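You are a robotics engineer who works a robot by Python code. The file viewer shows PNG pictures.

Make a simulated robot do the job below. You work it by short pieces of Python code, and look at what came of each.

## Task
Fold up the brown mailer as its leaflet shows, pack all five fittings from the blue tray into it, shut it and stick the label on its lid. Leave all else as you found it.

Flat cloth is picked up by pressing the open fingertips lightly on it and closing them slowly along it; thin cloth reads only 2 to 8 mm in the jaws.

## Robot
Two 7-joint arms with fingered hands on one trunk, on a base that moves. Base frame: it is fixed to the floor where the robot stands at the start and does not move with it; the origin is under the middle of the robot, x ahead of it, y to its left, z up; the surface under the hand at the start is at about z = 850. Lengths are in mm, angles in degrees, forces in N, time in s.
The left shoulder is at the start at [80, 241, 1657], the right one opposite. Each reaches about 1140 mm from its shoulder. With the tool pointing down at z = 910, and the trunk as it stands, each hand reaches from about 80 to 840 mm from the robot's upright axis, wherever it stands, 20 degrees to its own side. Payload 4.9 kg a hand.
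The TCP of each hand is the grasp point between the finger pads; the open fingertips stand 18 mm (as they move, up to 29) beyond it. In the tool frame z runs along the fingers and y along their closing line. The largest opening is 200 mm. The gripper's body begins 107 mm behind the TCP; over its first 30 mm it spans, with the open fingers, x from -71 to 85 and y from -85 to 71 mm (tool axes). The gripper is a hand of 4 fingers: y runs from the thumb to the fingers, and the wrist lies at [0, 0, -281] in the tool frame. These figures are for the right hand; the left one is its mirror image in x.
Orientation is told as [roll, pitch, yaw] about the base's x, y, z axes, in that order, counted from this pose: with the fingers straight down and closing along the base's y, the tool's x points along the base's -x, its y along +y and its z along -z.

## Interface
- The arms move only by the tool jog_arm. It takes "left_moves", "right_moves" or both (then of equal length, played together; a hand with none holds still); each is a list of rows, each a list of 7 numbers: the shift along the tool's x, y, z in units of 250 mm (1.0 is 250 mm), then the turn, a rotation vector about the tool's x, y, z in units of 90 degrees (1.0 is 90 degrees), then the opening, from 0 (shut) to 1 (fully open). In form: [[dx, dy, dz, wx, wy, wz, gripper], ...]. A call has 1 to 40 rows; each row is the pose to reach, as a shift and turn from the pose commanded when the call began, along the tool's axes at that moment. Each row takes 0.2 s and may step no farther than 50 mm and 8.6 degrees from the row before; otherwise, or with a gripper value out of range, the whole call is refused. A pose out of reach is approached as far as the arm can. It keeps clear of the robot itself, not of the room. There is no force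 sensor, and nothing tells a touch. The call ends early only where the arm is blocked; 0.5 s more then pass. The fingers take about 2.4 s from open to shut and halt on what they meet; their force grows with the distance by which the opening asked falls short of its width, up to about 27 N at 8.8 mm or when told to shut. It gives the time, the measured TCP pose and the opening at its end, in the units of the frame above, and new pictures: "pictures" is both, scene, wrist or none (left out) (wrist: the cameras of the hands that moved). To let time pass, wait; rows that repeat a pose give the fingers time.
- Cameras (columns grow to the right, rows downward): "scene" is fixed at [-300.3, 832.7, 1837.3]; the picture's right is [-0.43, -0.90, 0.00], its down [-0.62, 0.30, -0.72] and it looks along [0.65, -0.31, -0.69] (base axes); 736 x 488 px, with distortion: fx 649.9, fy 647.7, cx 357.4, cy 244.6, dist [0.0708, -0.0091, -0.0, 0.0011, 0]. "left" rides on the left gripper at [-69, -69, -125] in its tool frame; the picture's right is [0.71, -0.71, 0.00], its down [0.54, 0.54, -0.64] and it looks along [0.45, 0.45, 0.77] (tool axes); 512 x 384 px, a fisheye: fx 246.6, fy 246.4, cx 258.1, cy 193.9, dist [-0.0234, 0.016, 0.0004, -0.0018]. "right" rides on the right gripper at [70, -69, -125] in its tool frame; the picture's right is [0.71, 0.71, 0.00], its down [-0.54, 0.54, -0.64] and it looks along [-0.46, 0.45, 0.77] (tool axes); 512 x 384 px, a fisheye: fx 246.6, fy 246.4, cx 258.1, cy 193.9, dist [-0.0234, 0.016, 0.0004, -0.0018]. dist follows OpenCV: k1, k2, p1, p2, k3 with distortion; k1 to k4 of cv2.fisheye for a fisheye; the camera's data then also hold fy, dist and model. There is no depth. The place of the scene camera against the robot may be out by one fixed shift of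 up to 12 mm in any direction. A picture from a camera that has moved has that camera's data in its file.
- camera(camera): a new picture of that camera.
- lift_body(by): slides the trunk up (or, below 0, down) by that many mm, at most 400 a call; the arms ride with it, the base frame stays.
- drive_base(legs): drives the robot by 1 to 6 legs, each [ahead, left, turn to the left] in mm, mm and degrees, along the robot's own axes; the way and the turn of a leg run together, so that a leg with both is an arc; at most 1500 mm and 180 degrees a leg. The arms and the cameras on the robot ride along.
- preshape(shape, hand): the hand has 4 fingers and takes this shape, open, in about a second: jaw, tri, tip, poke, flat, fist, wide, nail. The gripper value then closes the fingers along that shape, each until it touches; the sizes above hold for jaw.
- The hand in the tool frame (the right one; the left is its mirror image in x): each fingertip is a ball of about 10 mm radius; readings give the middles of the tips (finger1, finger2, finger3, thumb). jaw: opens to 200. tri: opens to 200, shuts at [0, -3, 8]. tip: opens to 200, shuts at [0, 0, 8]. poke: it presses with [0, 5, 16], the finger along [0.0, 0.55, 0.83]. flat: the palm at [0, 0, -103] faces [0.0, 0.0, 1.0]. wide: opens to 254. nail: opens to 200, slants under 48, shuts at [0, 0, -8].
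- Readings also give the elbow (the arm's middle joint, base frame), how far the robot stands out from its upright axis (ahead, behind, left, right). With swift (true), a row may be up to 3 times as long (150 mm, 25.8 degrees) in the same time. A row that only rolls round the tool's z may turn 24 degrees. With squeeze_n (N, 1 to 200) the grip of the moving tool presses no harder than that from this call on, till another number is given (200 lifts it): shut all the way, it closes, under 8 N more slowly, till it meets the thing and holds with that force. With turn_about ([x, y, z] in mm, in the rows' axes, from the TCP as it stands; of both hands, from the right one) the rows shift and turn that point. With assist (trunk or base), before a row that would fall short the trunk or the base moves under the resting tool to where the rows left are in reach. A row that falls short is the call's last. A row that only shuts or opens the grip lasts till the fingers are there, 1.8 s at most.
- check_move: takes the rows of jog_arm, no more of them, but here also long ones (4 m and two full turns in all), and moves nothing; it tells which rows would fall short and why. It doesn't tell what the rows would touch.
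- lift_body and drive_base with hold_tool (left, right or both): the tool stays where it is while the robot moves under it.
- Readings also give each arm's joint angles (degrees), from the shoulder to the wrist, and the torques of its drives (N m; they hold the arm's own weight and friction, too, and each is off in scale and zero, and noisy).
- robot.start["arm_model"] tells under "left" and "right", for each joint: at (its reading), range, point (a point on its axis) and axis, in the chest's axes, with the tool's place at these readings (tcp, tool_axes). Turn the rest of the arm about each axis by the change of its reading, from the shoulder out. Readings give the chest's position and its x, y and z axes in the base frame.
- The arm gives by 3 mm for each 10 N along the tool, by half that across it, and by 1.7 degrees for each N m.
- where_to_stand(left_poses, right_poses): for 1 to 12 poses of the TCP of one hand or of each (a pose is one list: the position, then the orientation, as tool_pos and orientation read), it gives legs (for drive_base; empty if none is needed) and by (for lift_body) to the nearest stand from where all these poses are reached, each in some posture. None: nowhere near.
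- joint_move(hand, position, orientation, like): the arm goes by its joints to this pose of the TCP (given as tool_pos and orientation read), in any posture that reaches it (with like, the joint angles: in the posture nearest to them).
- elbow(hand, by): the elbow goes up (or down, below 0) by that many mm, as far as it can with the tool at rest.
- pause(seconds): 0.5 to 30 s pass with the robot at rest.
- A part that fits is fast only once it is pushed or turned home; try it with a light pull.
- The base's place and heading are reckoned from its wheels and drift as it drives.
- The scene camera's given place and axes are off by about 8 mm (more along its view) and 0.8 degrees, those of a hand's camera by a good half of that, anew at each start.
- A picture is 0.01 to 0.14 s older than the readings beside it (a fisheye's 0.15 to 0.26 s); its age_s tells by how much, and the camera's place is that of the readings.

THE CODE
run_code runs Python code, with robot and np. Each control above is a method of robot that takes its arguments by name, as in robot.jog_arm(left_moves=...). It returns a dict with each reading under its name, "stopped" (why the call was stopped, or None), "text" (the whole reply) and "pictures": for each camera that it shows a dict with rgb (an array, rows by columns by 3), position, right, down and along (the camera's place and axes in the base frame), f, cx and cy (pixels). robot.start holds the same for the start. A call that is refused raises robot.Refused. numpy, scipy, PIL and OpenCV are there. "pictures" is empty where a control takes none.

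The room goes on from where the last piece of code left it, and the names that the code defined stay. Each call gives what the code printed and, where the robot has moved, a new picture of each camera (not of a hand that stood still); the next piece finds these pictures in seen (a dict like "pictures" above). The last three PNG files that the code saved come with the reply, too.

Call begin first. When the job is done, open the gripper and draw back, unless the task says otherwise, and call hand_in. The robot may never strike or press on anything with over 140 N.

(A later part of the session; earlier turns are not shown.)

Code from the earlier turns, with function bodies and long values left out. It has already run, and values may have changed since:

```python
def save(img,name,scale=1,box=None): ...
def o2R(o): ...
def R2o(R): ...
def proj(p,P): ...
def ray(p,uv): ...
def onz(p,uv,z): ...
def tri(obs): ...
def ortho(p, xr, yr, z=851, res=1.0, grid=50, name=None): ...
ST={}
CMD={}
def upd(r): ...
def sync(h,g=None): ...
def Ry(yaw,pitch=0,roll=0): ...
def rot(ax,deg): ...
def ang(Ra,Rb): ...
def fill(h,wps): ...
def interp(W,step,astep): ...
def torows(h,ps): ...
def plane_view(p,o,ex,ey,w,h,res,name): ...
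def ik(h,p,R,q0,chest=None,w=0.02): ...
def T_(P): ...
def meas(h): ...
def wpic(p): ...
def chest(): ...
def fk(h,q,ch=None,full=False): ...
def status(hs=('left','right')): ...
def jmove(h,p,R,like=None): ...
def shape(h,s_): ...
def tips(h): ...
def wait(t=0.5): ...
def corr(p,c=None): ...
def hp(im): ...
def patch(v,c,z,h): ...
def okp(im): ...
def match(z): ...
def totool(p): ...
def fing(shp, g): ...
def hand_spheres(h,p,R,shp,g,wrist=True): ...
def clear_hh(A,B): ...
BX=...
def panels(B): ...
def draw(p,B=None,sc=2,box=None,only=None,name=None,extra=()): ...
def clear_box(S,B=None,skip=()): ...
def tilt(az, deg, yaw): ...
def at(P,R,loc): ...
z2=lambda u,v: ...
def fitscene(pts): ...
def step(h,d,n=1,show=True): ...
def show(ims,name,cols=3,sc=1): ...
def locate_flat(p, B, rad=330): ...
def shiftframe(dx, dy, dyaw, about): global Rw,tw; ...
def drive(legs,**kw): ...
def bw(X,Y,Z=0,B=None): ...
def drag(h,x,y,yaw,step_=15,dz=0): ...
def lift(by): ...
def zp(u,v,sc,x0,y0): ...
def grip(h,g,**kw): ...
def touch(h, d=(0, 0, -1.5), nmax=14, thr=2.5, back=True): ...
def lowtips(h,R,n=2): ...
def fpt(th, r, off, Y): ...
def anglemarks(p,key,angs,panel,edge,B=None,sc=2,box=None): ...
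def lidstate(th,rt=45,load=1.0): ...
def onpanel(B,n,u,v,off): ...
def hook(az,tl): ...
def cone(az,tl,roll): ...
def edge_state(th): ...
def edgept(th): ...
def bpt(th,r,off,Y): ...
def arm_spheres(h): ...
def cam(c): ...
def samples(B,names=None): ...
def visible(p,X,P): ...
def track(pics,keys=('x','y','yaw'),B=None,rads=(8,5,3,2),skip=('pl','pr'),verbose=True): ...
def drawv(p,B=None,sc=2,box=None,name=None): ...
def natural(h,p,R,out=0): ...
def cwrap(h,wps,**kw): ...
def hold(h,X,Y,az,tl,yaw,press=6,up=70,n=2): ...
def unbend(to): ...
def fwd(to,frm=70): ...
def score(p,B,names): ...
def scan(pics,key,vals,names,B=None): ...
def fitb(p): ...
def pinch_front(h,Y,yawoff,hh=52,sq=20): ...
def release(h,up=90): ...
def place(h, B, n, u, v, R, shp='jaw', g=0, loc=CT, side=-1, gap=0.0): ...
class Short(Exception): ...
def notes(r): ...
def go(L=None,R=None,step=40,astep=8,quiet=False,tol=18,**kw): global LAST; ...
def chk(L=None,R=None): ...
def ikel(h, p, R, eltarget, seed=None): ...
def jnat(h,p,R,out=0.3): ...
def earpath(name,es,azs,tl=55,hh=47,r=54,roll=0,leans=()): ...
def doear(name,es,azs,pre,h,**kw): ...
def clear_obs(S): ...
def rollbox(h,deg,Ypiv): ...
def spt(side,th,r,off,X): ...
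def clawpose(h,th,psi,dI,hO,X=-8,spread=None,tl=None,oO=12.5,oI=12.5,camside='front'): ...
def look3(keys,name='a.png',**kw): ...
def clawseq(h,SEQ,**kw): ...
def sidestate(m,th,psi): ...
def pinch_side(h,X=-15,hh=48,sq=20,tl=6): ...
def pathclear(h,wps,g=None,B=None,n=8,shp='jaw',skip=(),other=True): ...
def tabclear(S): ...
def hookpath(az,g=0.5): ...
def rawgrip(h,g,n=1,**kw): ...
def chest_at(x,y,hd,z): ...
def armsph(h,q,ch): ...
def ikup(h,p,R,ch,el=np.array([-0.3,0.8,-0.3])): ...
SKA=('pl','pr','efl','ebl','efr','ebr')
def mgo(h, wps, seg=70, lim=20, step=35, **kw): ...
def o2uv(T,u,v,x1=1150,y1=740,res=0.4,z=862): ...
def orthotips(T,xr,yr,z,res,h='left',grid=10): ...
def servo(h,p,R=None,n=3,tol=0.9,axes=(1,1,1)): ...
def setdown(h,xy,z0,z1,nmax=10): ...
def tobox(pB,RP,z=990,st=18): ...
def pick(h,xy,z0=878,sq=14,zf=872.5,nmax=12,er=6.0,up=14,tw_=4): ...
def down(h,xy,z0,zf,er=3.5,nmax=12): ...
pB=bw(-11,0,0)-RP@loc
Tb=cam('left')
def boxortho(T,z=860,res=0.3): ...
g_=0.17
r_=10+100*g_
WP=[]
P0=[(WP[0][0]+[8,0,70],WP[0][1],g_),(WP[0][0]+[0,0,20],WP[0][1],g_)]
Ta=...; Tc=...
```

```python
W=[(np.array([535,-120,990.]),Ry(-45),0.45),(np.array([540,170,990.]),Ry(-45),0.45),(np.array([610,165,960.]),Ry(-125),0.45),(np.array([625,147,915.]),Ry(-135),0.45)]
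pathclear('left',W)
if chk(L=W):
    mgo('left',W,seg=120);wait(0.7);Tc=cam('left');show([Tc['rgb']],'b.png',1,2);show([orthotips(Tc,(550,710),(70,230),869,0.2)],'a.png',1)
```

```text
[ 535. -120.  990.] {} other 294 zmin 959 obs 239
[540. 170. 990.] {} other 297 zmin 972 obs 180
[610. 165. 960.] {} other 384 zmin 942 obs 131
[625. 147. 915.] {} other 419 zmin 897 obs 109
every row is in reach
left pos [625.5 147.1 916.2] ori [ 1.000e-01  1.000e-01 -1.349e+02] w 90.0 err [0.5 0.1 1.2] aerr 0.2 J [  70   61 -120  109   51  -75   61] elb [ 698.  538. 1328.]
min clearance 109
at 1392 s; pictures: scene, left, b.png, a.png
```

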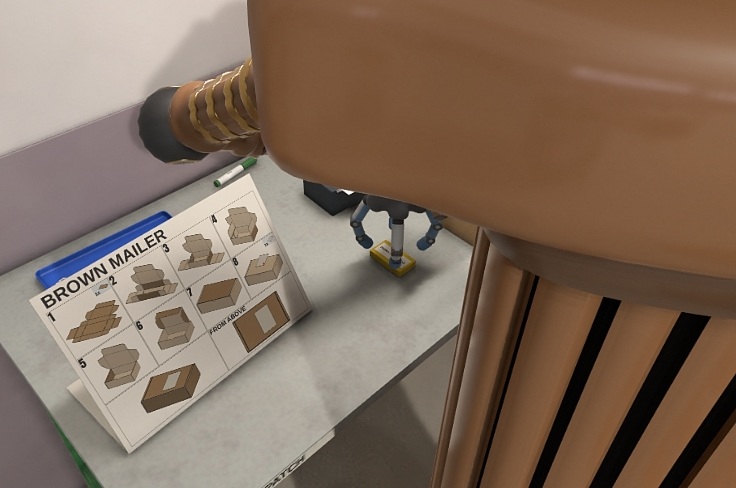

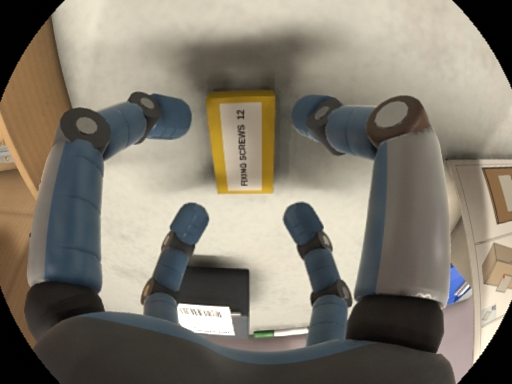

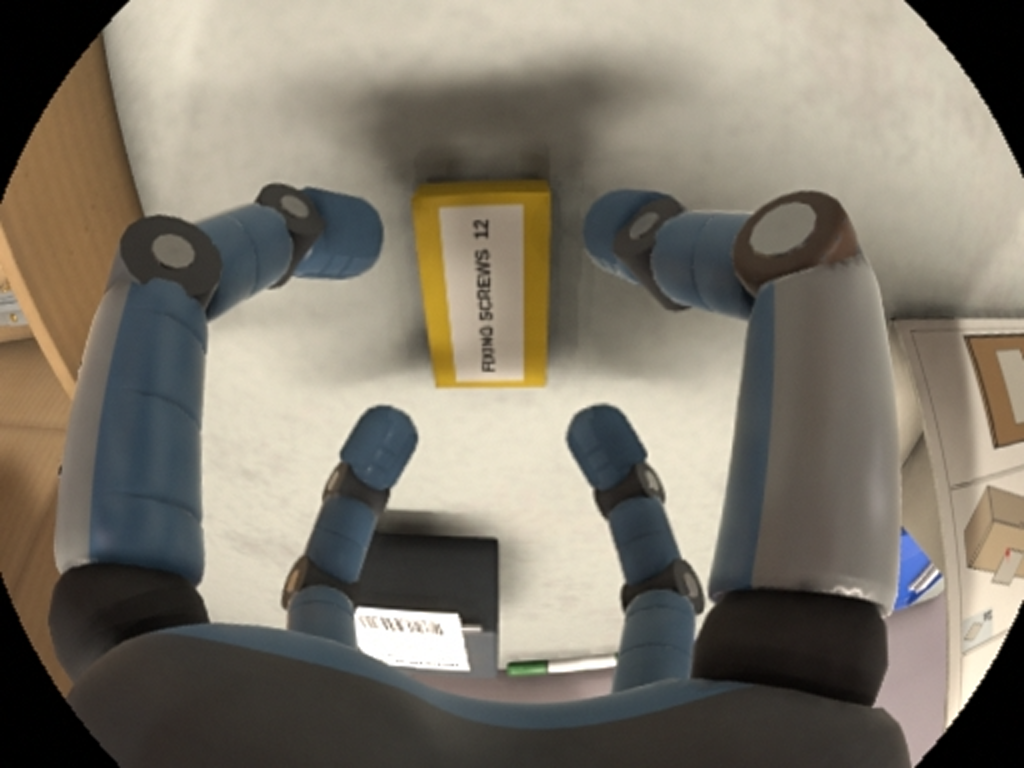

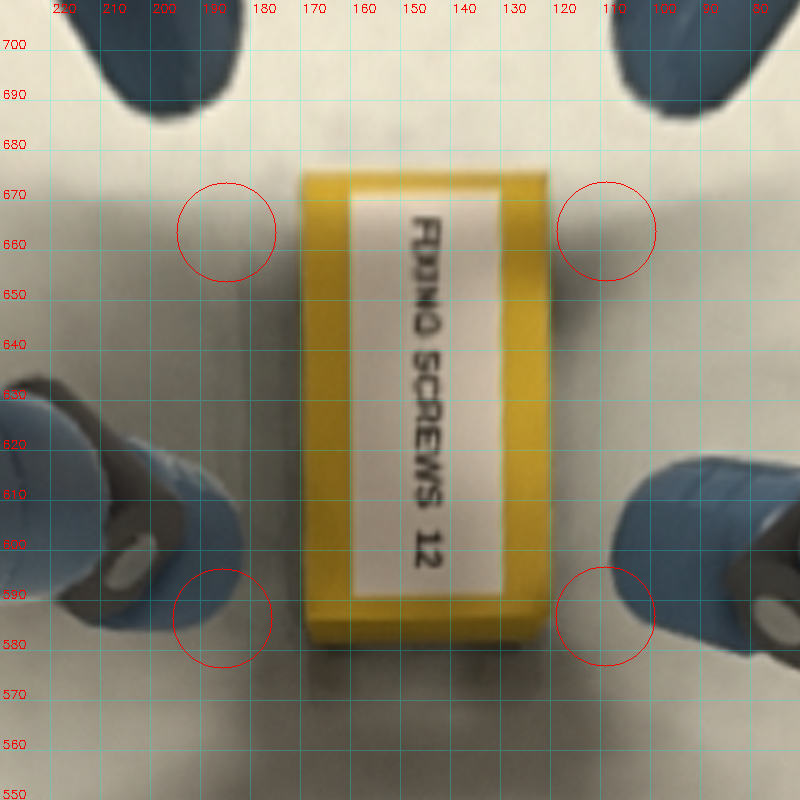

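```python
down('left',[631,145],875,869,er=3.0);step('left',[0,0,1],1,False)
grip('left',0.0,squeeze_n=12);zg=meas('left')[0][2];print(ST['left_fingertips'],zg)
RP=Ry(-45+BX['yaw']);pB=bw(-4,-42,0)
W=[(np.array([631,150,zg+20]),),(np.array([545,175,zg+25]),RP),(np.array([543,165,975.]),RP),(np.array([543,pB[1]+30,975.]),RP),(np.r_[pB[:2],955],RP)]
pathclear('left',[(w[0],w[1] if len(w)>1 else None,0.4) for w in W]+[(np.r_[pB[:2],872],RP,0.42)])
cwrap('left',W[:1],step=5,quiet=True);cwrap('left',W[1:3],step=15);print(ST['left_gripper_width'])
if ST['left_gripper_width']>60:
    mgo('left',W[3:],step=18,seg=200);wait(0.5);Tc=cam('left');show([drawv(Tc,sc=2)],'a.png',1)
```

```text
down [630.8 144.2 870. ] [ 0.6 -0.3  4. ] [860.9 862.1 861.6 861.7]
left width 72.4
[[-41.8, 3.4, 6.9], [-2.9, 42.3, 6.9], [42.3, -2.9, 6.3], [0.3, -45.5, 7.2]] 868.3
[631. 150. 888.] {} other 441 zmin 852 obs 99
[545. 175. 893.] {} other 396 zmin 871 obs 99
[543. 165. 975.] {} other 390 zmin 886 obs 149
[ 543. -162.  975.] {'pl': 24.6} other 301 zmin 957 obs 208
[ 558. -192.  955.] {} other 305 zmin 937 obs 252
[ 558. -192.  872.] {'ir': 5.0, 'lid': 18.7, 'pr': 7.7, 'f': 8.3, 'ebr': 11.0, 'efr': 12.5, 'sr': 15.5, 'b': 18.1, 'base': 2.5, 'dr': 23.6} other 322 zmin 854 obs 239
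left pos [543.5 161.9 978.5] ori [  0.1   0.1 -44.6] w 72.3 err [ 0.5 -3.1  3.5] aerr 0.2 J [  87   38 -116  124   35 -102  141] elb [ 560.  576. 1203.]
72.3
left pos [ 558.3 -190.4  957.1] ori [  0.1   0.1 -44.6] w 72.3 err [0.6 1.1 2.1] aerr 0.2 J [ 17  48 -70  68  45 -89 142] elb [ 577.  225. 1280.]
min clearance 150
at 1414 s; pictures: scene, left, a.png
```

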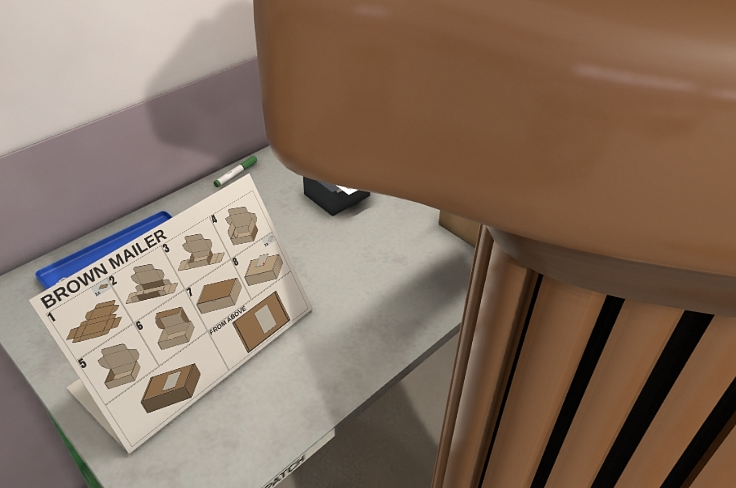

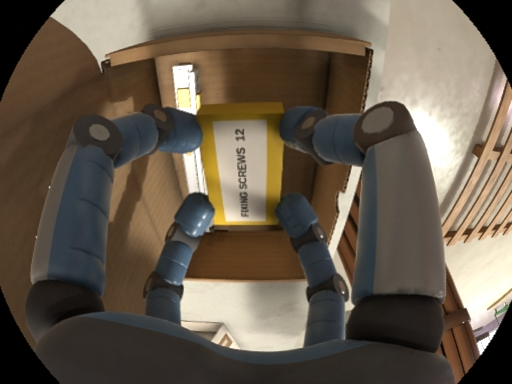

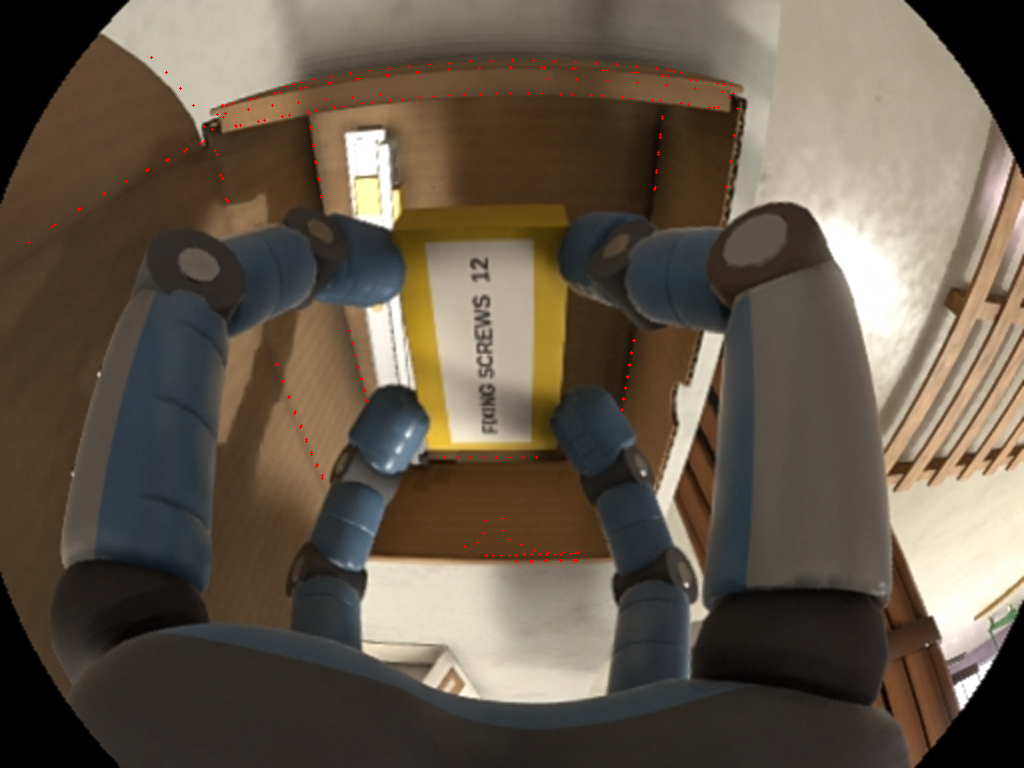

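```python
pB=bw(-7,-41,0)
setdown('left',pB[:2],879,871);step('left',[0,0,1.5],1,False)
grip('left',0.41,squeeze_n=200)
cwrap('left',[(CMD['left'][0]+[0,0,25],)],step=8,quiet=True);cwrap('left',[(CMD['left'][0]+[0,8,70],),(np.array([545,-145,975.]),)],step=20,quiet=True)
wait(0.6);Tc=cam('left');show([boxortho(Tc,868)],'a.png',1)
cG=np.array([974.4,475.8]);RGn=Ry(6.2-90)
W=[(np.array([540,170,1000.]),Ry(-45),0.41),(np.array([935,210,1000.]),Ry(-60),0.41),(np.r_[cG,970],RGn,0.38),(np.r_[cG,915],RGn,0.38)]
if chk(L=W):
    mgo('left',W,seg=120,lim=12);grip('left',0.38);print(servo('left',np.r_[cG,915]));wait(0.6);Tc=cam('left');print(clear_obs(arm_spheres('left')))
    show([orthotips(Tc,(900,1060),(400,570),868.5,0.2)],'b.png',1)
```

```text
left pos [ 556.1 -191.   906.2] ori [  0.1   0.1 -44.6] w 72.3 err [ 1.4 -0.4  2.2] aerr 0.2 J [ 14  46 -70  61  43 -84 140] elb [ 555.  220. 1264.]
min clearance 240
down [ 555.1 -190.5  876.6] [ 1.7 -0.3 12.6] [870.4 869.8 870.6 869.1]
left width 81.3
every row is in reach
left pos [975.2 478.3 917. ] ori [ -0.1   0.1 -83.7] w 74.7 err [0.8 2.5 2. ] aerr 0.2 J [  94   61 -100   72   64  -73   43] elb [ 641.  682. 1342.]
min clearance 66
left width 74.7
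[974.10151704 475.96486461 915.1       ]
{'leaflet': 79, 'disp': 254, 'stand': 75, 'wall': 81}
at 1445 s; pictures: scene, left, a.png, b.png
```

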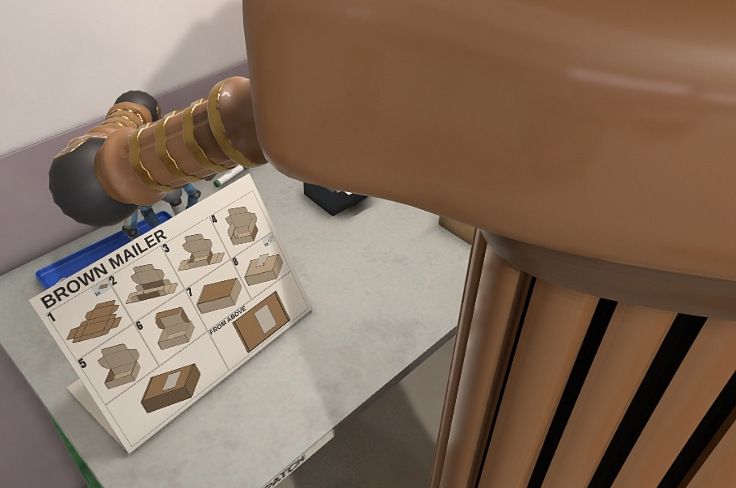

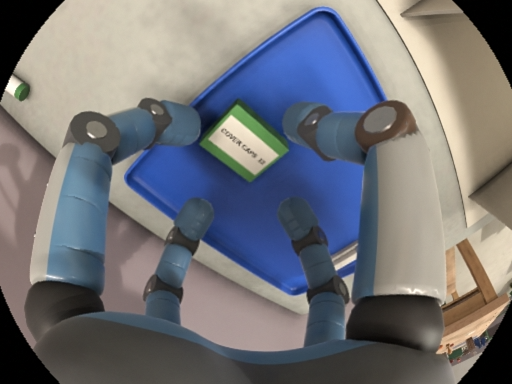

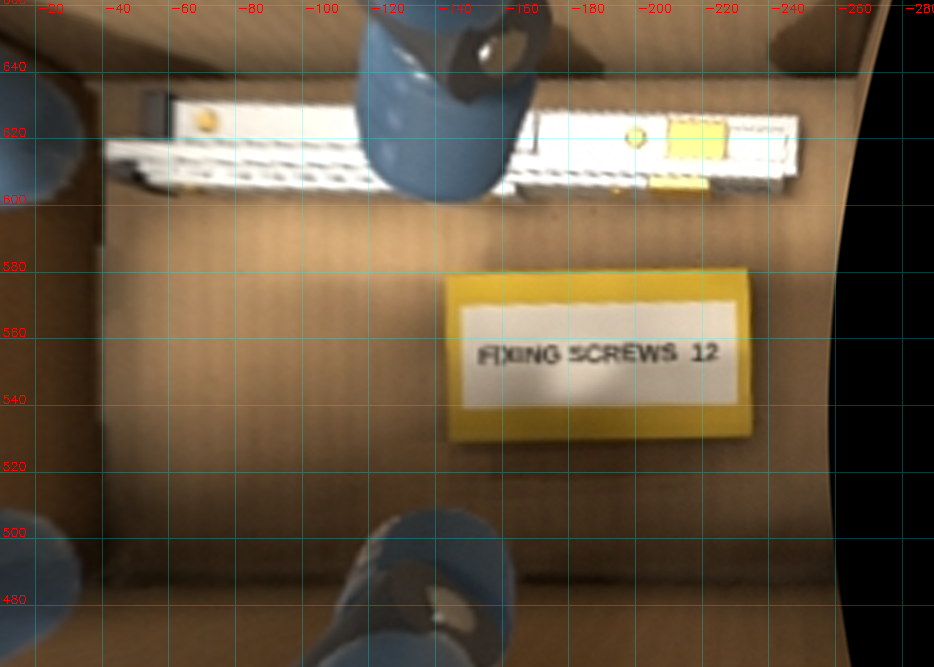

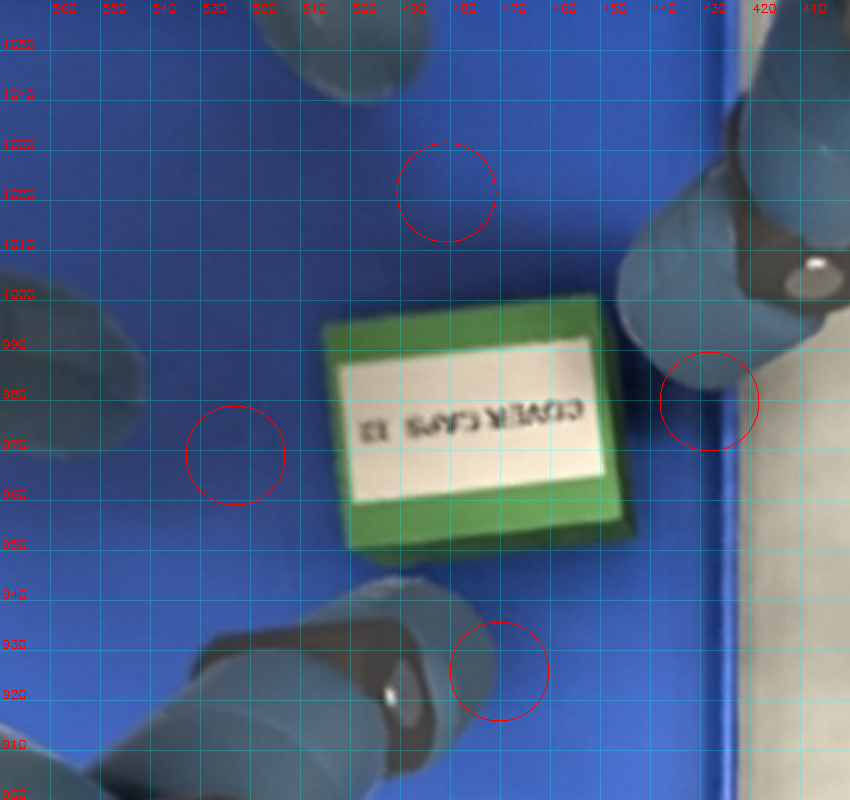

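```python
def setdown(h,xy,z0,z1,nmax=10):
    mgo(h,[(np.r_[xy,z0+25],)],step=15);servo(h,np.r_[xy,z0+25],axes=(1,1,0),n=2,tol=1.2)
    cwrap(h,[(np.r_[CMD[h][0][:2],z0],)],step=8,quiet=True)
    for i in range(nmax):
        step(h,[0,0,-1.5],1,show=False);e=meas(h)[0]-CMD[h][0]
        if (e[2]>3 and meas(h)[0][2]<z1+3) or e[2]>5.5: break
    print('down',meas(h)[0].round(1),e.round(1),tips(h)[:,2])
grip('left',0.305)
down('left',[975.5,478],882,873,er=3.2);print(tips('left'))
step('left',[0,0,1],1,False)
grip('left',0.0,squeeze_n=10);zg=meas('left')[0][2];print(ST['left_fingertips'],zg);Ta=cam('left')
cwrap('left',[(np.r_[CMD['left'][0][:2]+[0,6],zg+8],),(np.r_[CMD['left'][0][:2]+[0,25],zg+20],)],step=4,quiet=True)
cwrap('left',[(CMD['left'][0]+[0,35,0],),(CMD['left'][0]+[0,0,0],),(CMD['left'][0]+[25,20,0],),(CMD['left'][0]+[0,0,0],)],step=18,quiet=True)
wait(0.5);Tb=cam('left');print(ST['left_gripper_width'],ST['left_fingertips'])
show([Ta['rgb'],Tb['rgb']],'a.png',2,1.7)
```

```text
left width 61.0
down [978.  475.2 873.8] [ 1.6 -0.8  3.8] [866.4 866.6 865.4 865.6]
[[ 982.5  435.2  866.4]
 [1016.7  479.7  866.6]
 [ 973.6  514.6  865.4]
 [ 938.8  471.2  865.6]]
left width 44.9
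[[-33.4, 1.3, 7.9], [0.6, 28.6, 8.7], [35.2, 0.0, 7.6], [-0.4, -30.0, 8.2]] 874.2
44.9 [[-34.4, -0.2, 7.4], [-0.5, 27.9, 7.0], [35.1, -0.3, 7.6], [0.7, -30.6, 8.0]]
at 1463 s; pictures: scene, left, a.png
```

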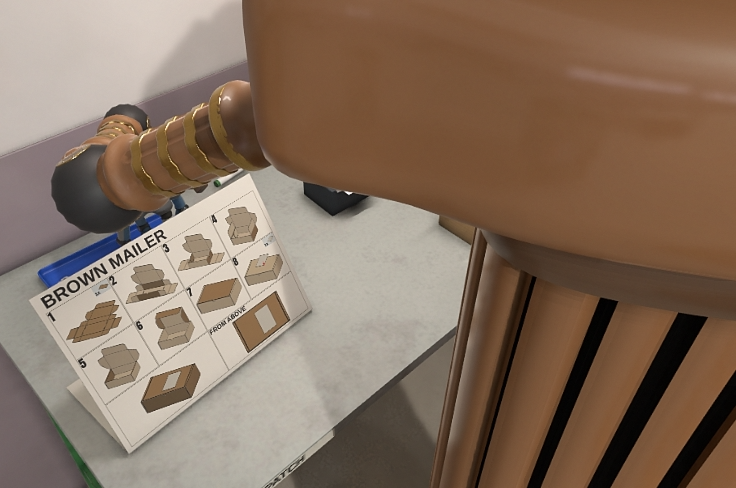

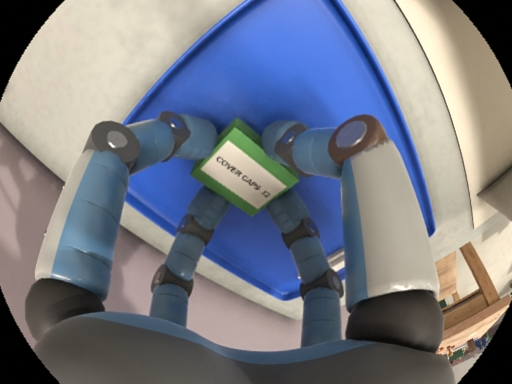

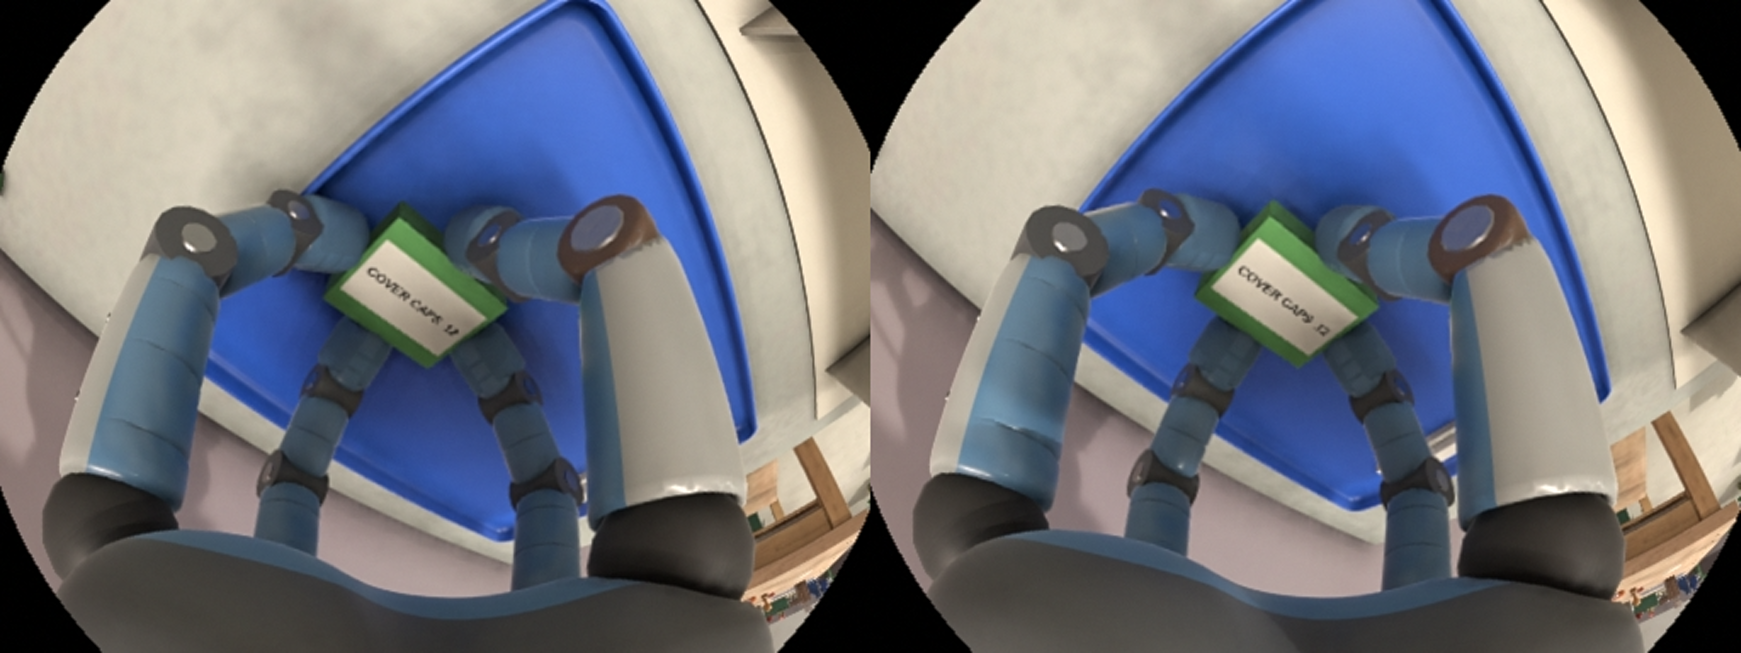

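```python
RP=Ry(-45+BX['yaw']);pB=bw(-7,47,0)
W=[(np.array([972,470,915.]),),(np.array([955,255,915.]),Ry(-80)),(np.array([760,250,905.]),Ry(-70)),(np.array([548,175,905.]),RP),(np.array([545,150,970.]),RP),(np.array([545,pB[1]+10,970.]),RP),(np.r_[pB[:2],950],RP)]
pathclear('left',[(w[0],w[1] if len(w)>1 else None,0.25) for w in W]+[(np.r_[pB[:2],872],RP,0.3)])
if chk(L=W):
    mgo('left',W[:5],step=18,seg=130,lim=10);print(ST['left_gripper_width'])
    if ST['left_gripper_width']>35:
        mgo('left',W[5:],step=18,seg=200);wait(0.5);Tc=cam('left');show([drawv(Tc,sc=2)],'a.png',1)
```

```text
[972. 470. 915.] {} other 881 zmin 879 obs 79
[955. 255. 915.] {} other 767 zmin 897 obs 54
[760. 250. 905.] {} other 599 zmin 887 obs 36
[548. 175. 905.] {} other 413 zmin 887 obs 47
[545. 150. 970.] {} other 391 zmin 895 obs 159
[545. -93. 970.] {'pl': 19.4, 'il': 22.1, 'sl': 22.4} other 303 zmin 952 obs 210
[ 554. -103.  950.] {} other 304 zmin 932 obs 213
[ 554. -103.  872.] {'il': 4.7, 'pl': 7.6, 'f': 10.0, 'ebl': 12.7, 'efl': 12.7, 'sl': 15.2, 'base': 2.5, 'lid': 24.3} other 313 zmin 854 obs 198
every row is in reach
left pos [542.  151.1 972.7] ori [  0.    0.  -44.6] w 44.8 err [-3.   1.1  2.7] aerr 0.1 J [  87   35 -115  122   32 -104  139] elb [ 544.  564. 1188.]
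min clearance 38
44.8
left pos [ 554.8 -104.3  950.5] ori [  0.    0.  -44.6] w 44.6 err [ 0.6 -1.8  0.5] aerr 0.1 J [ 31  39 -75  85  38 -96 142] elb [ 579.  317. 1222.]
min clearance 160
at 1483 s; pictures: scene, left, a.png
```

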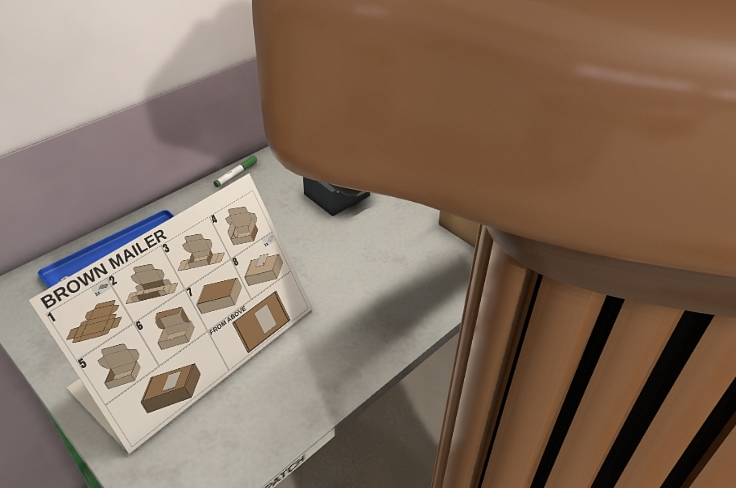

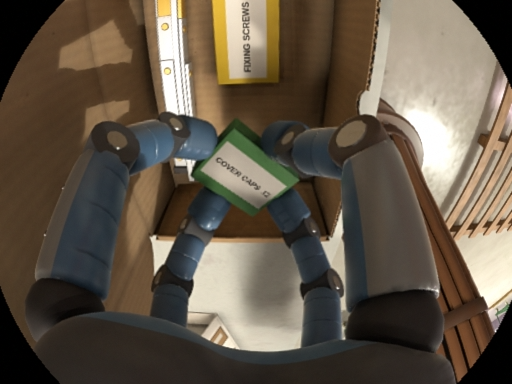

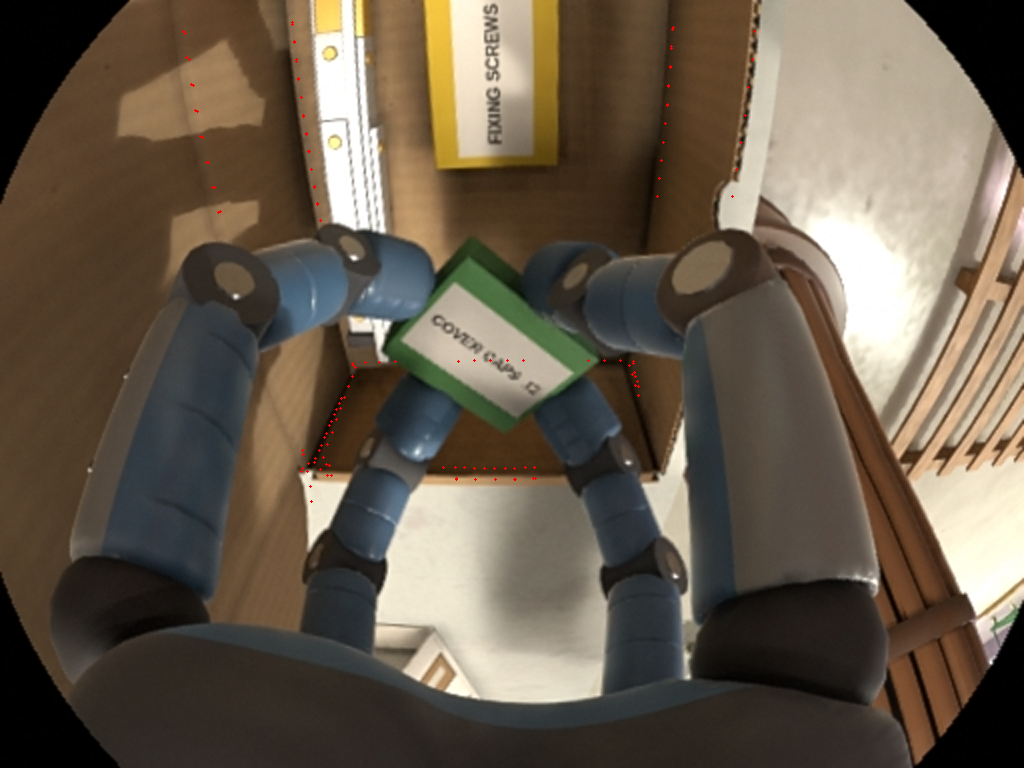

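```python
track([Tc],['x','y','yaw'],rads=(5,3,2),skip=SKA)
pB=bw(-6,47,0)
setdown('left',pB[:2],880,872);step('left',[0,0,1.5],1,False)
grip('left',0.30,squeeze_n=200)
cwrap('left',[(CMD['left'][0]+[0,0,25],)],step=8,quiet=True);cwrap('left',[(CMD['left'][0]+[0,-8,70],),(np.array([545,-145,975.]),None,0.45)],step=20,quiet=True)
wait(0.6);Tc=cam('left');show([boxortho(Tc,868)],'a.png',1)
cH=np.array([993,680.]);RH=Ry(-45-80)
W=[(np.array([540,170,1000.]),Ry(-45),0.45),(np.array([935,210,1000.]),Ry(-70),0.45),(np.array([985,480,985.]),Ry(-100),0.26),(np.r_[cH,965],RH,0.26),(np.r_[cH,915],RH,0.26)]
if chk(L=W):
    mgo('left',W,seg=120,lim=12);grip('left',0.26);print(servo('left',np.r_[cH,915]));wait(0.6);Tc=cam('left');print(clear_obs(arm_spheres('left')))
    show([orthotips(Tc,(910,1080),(600,760),862,0.2)],'b.png',1)
```

```text
{'x': 564.0, 'y': -150.7, 'yaw': 0.5} n 127 med 0.45
left pos [ 559.5 -103.5  906.3] ori [  0.1   0.  -44.6] w 44.1 err [1.9 0.2 1.3] aerr 0.1 J [ 31  38 -76  80  36 -90 141] elb [ 570.  314. 1219.]
min clearance 173
down [ 558.9 -104.3  871.5] [ 1.2 -0.7  3.5] [863.8 864.6 863.7 862.7]
left width 61.8
every row is in reach
left pos [991.7 679.  917.3] ori [  -0.2    0.  -124.6] w 52.1 err [-1.3 -1.   2.3] aerr 0.4 J [ 102   64 -100   58   72  -68  -20] elb [ 613.  736. 1364.]
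min clearance 65
left width 52.1
[993.4997324  680.31740128 915.8       ]
{'leaflet': 94, 'disp': 473, 'stand': 85, 'wall': 80}
at 1515 s; pictures: scene, left, a.png, b.png
```

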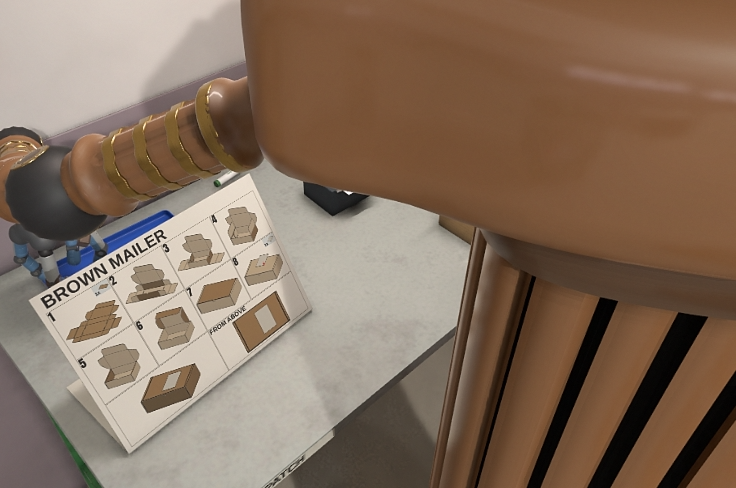

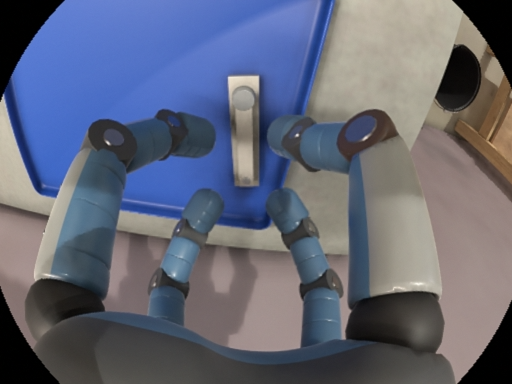

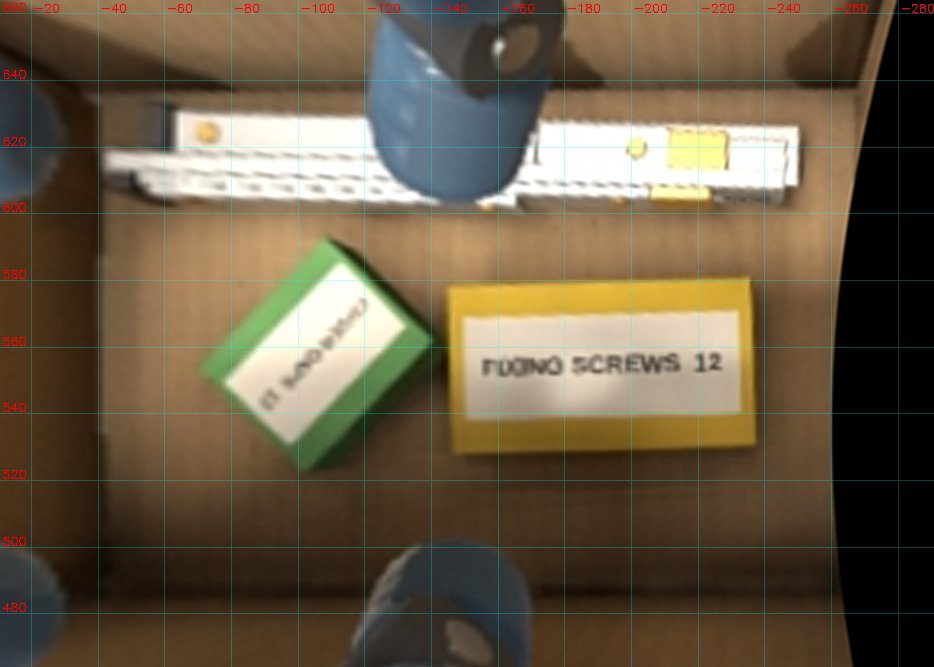

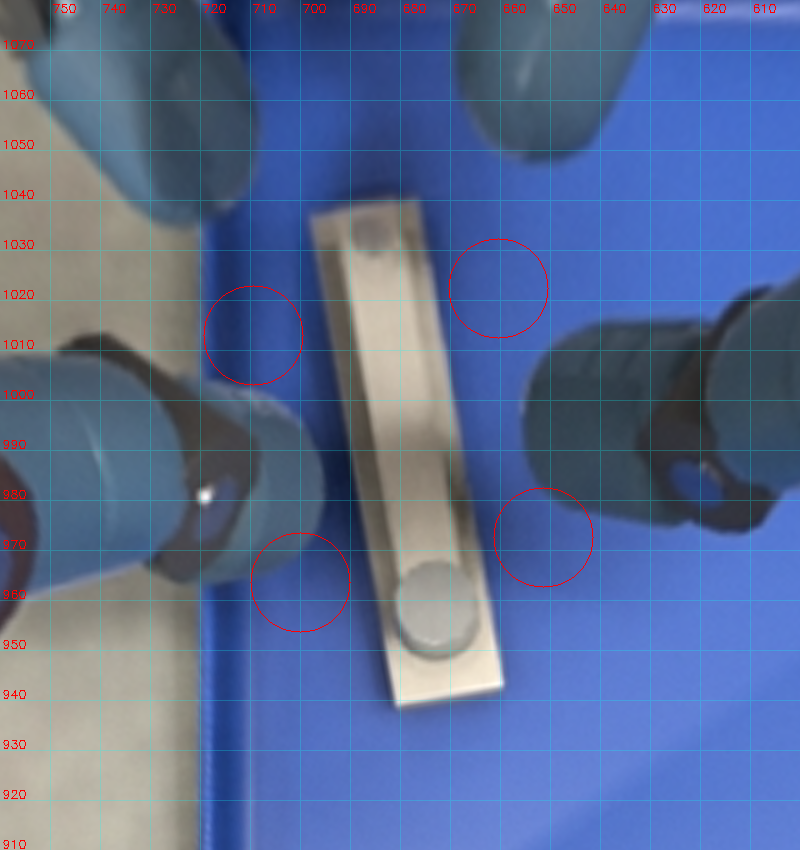

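```python
grip('left',0.225)
down('left',[988,677.8],881,873,er=3.5);print(tips('left'))
grip('left',0.0,squeeze_n=9);zg=meas('left')[0][2];print(ST['left_fingertips'],zg);Ta=cam('left')
cwrap('left',[(np.r_[CMD['left'][0][:2]+[0,-4],zg+6],),(np.r_[CMD['left'][0][:2]+[0,-25],zg+13],)],step=4,quiet=True);print(ST['left_gripper_width'],ST['left_fingertips'])
c_=CMD['left'][0].copy()
cwrap('left',[(c_+[0,-45,0],),(c_+[0,-10,0],),(c_+[-25,-50,0],),(c_+[0,-90,0],)],step=18,quiet=True)
wait(0.5);Tb=cam('left');print(ST['left_gripper_width'],ST['left_fingertips'])
show([Ta['rgb'],Tb['rgb']],'a.png',2,1.7)
```

```text
left width 44.8
down [987.9 678.2 873.8] [-0.7 -0.1  4.8] [865.6 865.4 866.3 866. ]
[[ 969.7  652.7  865.6]
 [1014.4  660.1  865.4]
 [1005.7  704.4  866.3]
 [ 961.1  696.9  866. ]]
left width 28.7
[[-21.1, 2.0, 7.2], [-2.1, 21.9, 7.1], [20.9, -1.7, 7.1], [-0.1, -19.6, 6.2]] 873.9
28.4 [[-20.1, 3.0, 5.9], [-1.8, 20.1, 6.1], [19.6, -4.5, 6.3], [-0.7, -20.1, 6.8]]
28.3 [[-20.1, 3.0, 5.9], [-1.8, 20.1, 6.1], [19.6, -4.5, 6.3], [-0.7, -20.1, 6.8]]
at 1531 s; pictures: scene, left, a.png
```

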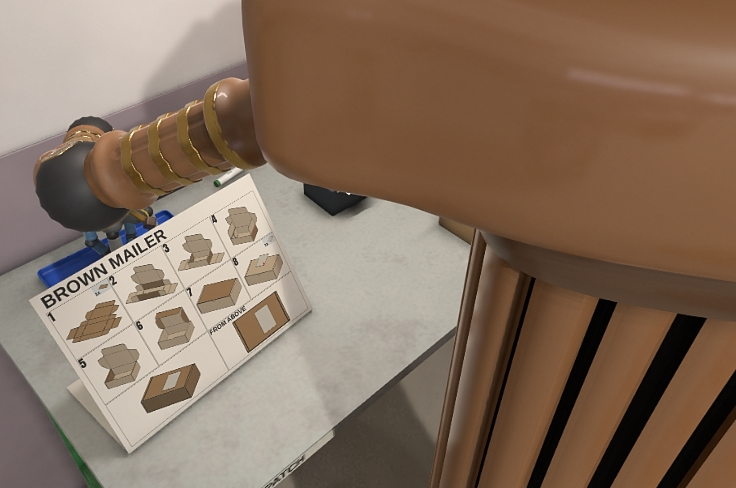

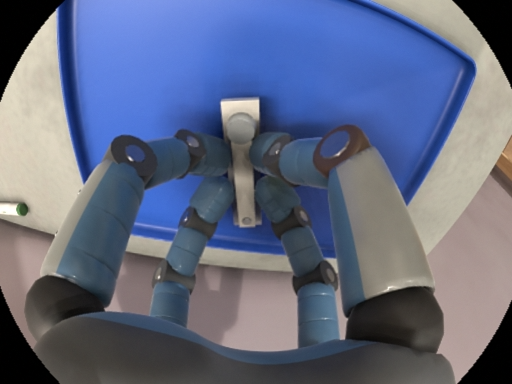

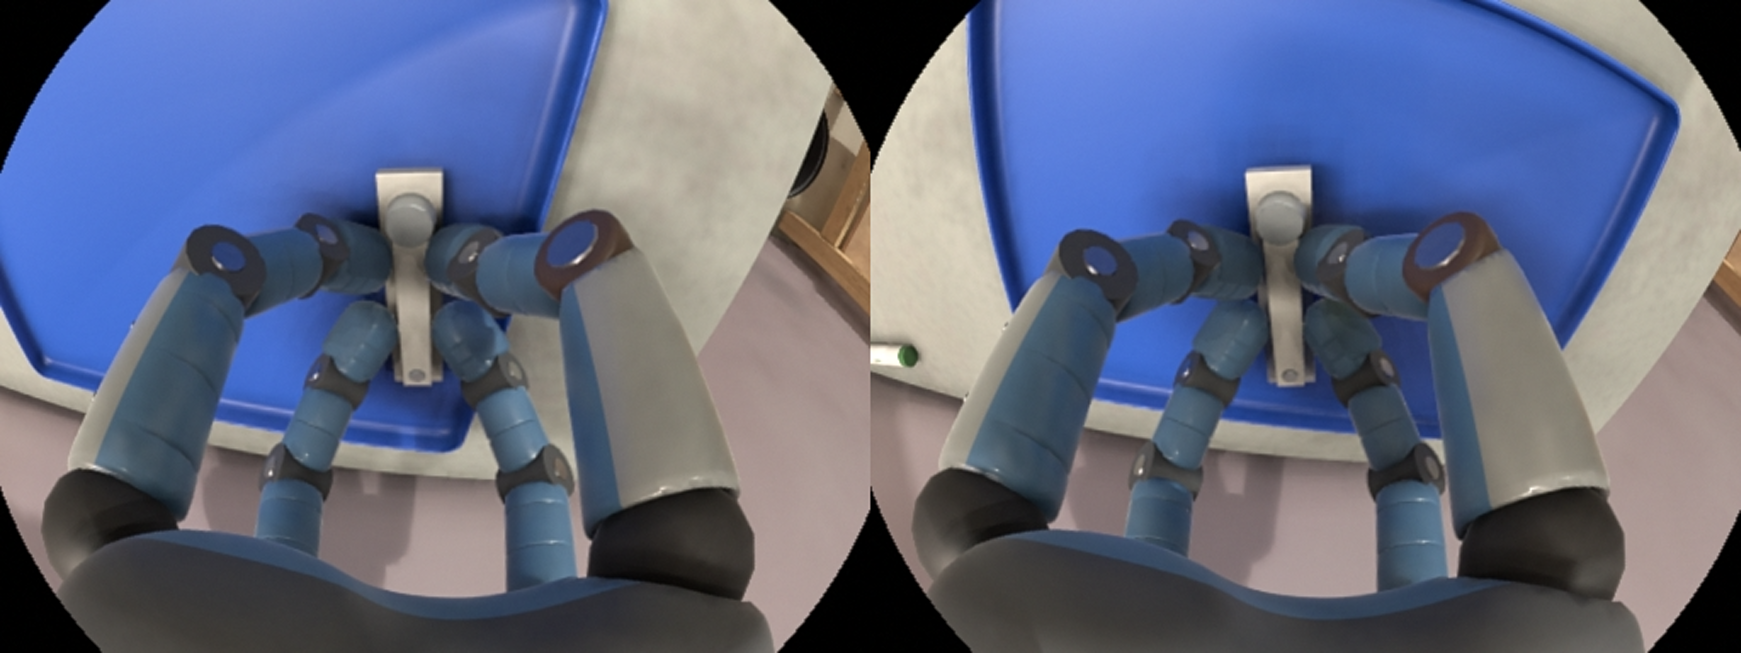

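```python
RP=Ry(-44.5);pH=np.array([555.,-184.])
W=[(np.array([980,500,900.]),Ry(-110)),(np.array([965,340,900.]),Ry(-90)),(np.array([950,250,888.]),Ry(-80)),(np.array([760,245,888.]),Ry(-65)),(np.array([548,150,888.]),RP),(np.array([545,95,900.]),RP)]
W2=[(np.array([545,80,965.]),RP),(np.array([546,-150,965.]),RP),(np.r_[pH,935],RP)]
pathclear('left',[(w[0],w[1],0.15) for w in W+W2]+[(np.r_[pH,892],RP,0.24)])
if chk(L=W+W2):
    mgo('left',W,step=15,seg=200,lim=10);print(ST['left_gripper_width'],ST['left_fingertips']);Ta=cam('left')
    show([Tb['rgb'],Ta['rgb']],'a.png',2,1.7)
```

```text
[980. 500. 900.] {} other 907 zmin 871 obs 74
[965. 340. 900.] {} other 807 zmin 882 obs 76
[950. 250. 888.] {} other 764 zmin 870 obs 43
[760. 245. 888.] {} other 606 zmin 870 obs 39
[548. 150. 888.] {} other 403 zmin 870 obs 57
[545.  95. 900.] {} other 370 zmin 872 obs 185
[545.  80. 965.] {} other 357 zmin 890 obs 198
[ 546. -150.  965.] {'pl': 14.5, 'sl': 17.0, 'il': 17.8, 'efl': 21.3} other 303 zmin 947 obs 213
[ 555. -184.  935.] {} other 305 zmin 917 obs 255
[ 555. -184.  892.] {'f': 12.3, 'ir': 22.1, 'base': 22.5, 'pr': 24.1} other 319 zmin 874 obs 247
every row is in reach
left pos [543.3  92.9 902.4] ori [  0.2   0.3 -44.5] w 28.3 err [-1.7 -2.1  2.4] aerr 0.4 J [  79   27 -108  108   26  -99  133] elb [ 511.  508. 1163.]
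min clearance 43
28.3 [[-20.2, 4.1, 6.5], [-3.5, 18.8, 4.3], [19.6, -4.5, 6.3], [-0.7, -20.1, 6.8]]
at 1547 s; pictures: scene, left, a.png
```

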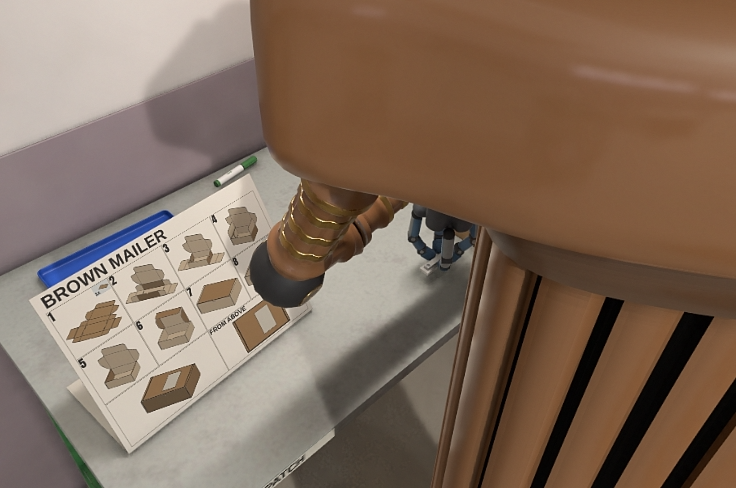

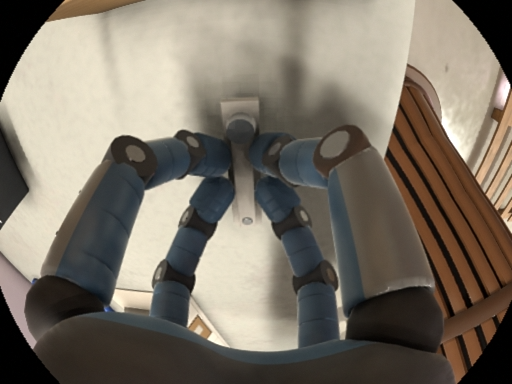

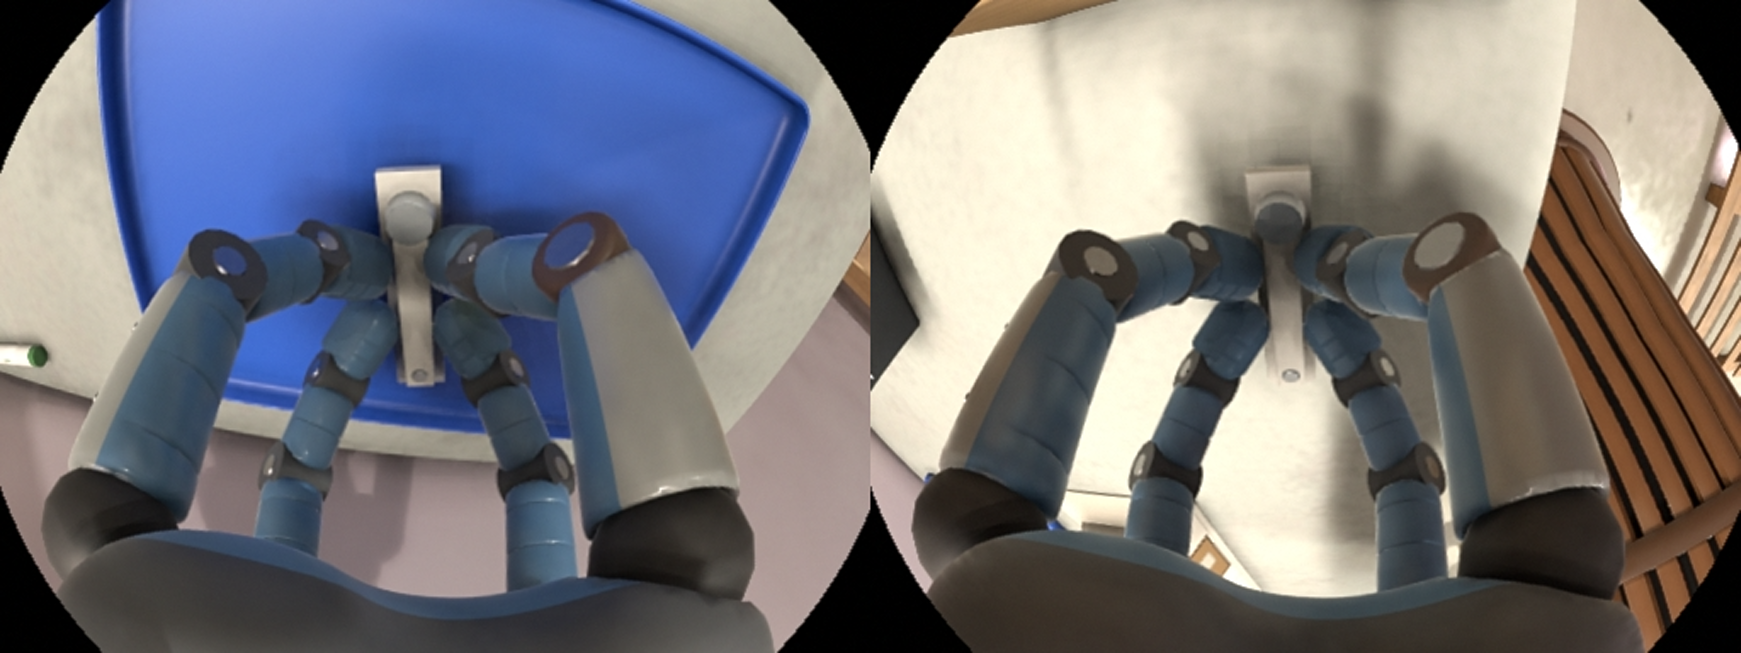

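```python
cwrap('left',W2,step=16);print(ST['left_gripper_width'],clear_obs(arm_spheres('left')))
setdown('left',pH,899,892);step('left',[0,0,1.5],1,False)
grip('left',0.24,squeeze_n=200)
cwrap('left',[(CMD['left'][0]+[0,0,25],)],step=8,quiet=True);cwrap('left',[(np.array([540,-150,1010.]),None,0.3)],step=20,quiet=True)
cwrap('left',[(np.array([515,-140,1030.]),None,0.7)],step=20,quiet=True);grip('left',0.7)
wait(0.6);Tc=cam('left');show([Tc['rgb']],'b.png',1,2.2);show([boxortho(Tc,868)],'a.png',1)
```

```text
left pos [ 558.9 -183.5  936.1] ori [  0.2   0.3 -44.5] w 28.0 err [3.9 0.5 1.1] aerr 0.4 J [ 16  45 -67  67  40 -89 140] elb [ 562.  235. 1261.]
28.0 {'leaflet': 227, 'disp': 259, 'stand': 234, 'wall': 513}
left pos [ 556.7 -183.9  924.8] ori [  0.1   0.2 -44.5] w 28.0 err [1.7 0.1 0.8] aerr 0.2 J [ 16  44 -67  66  40 -88 140] elb [ 558.  233. 1259.]
min clearance 230
down [ 554.1 -184.6  890.8] [ 0.6 -0.5  3.8] [884.3 886.5 884.5 885. ]
left width 48.7
left width 139.0
at 1565 s; pictures: scene, left, b.png, a.png
```

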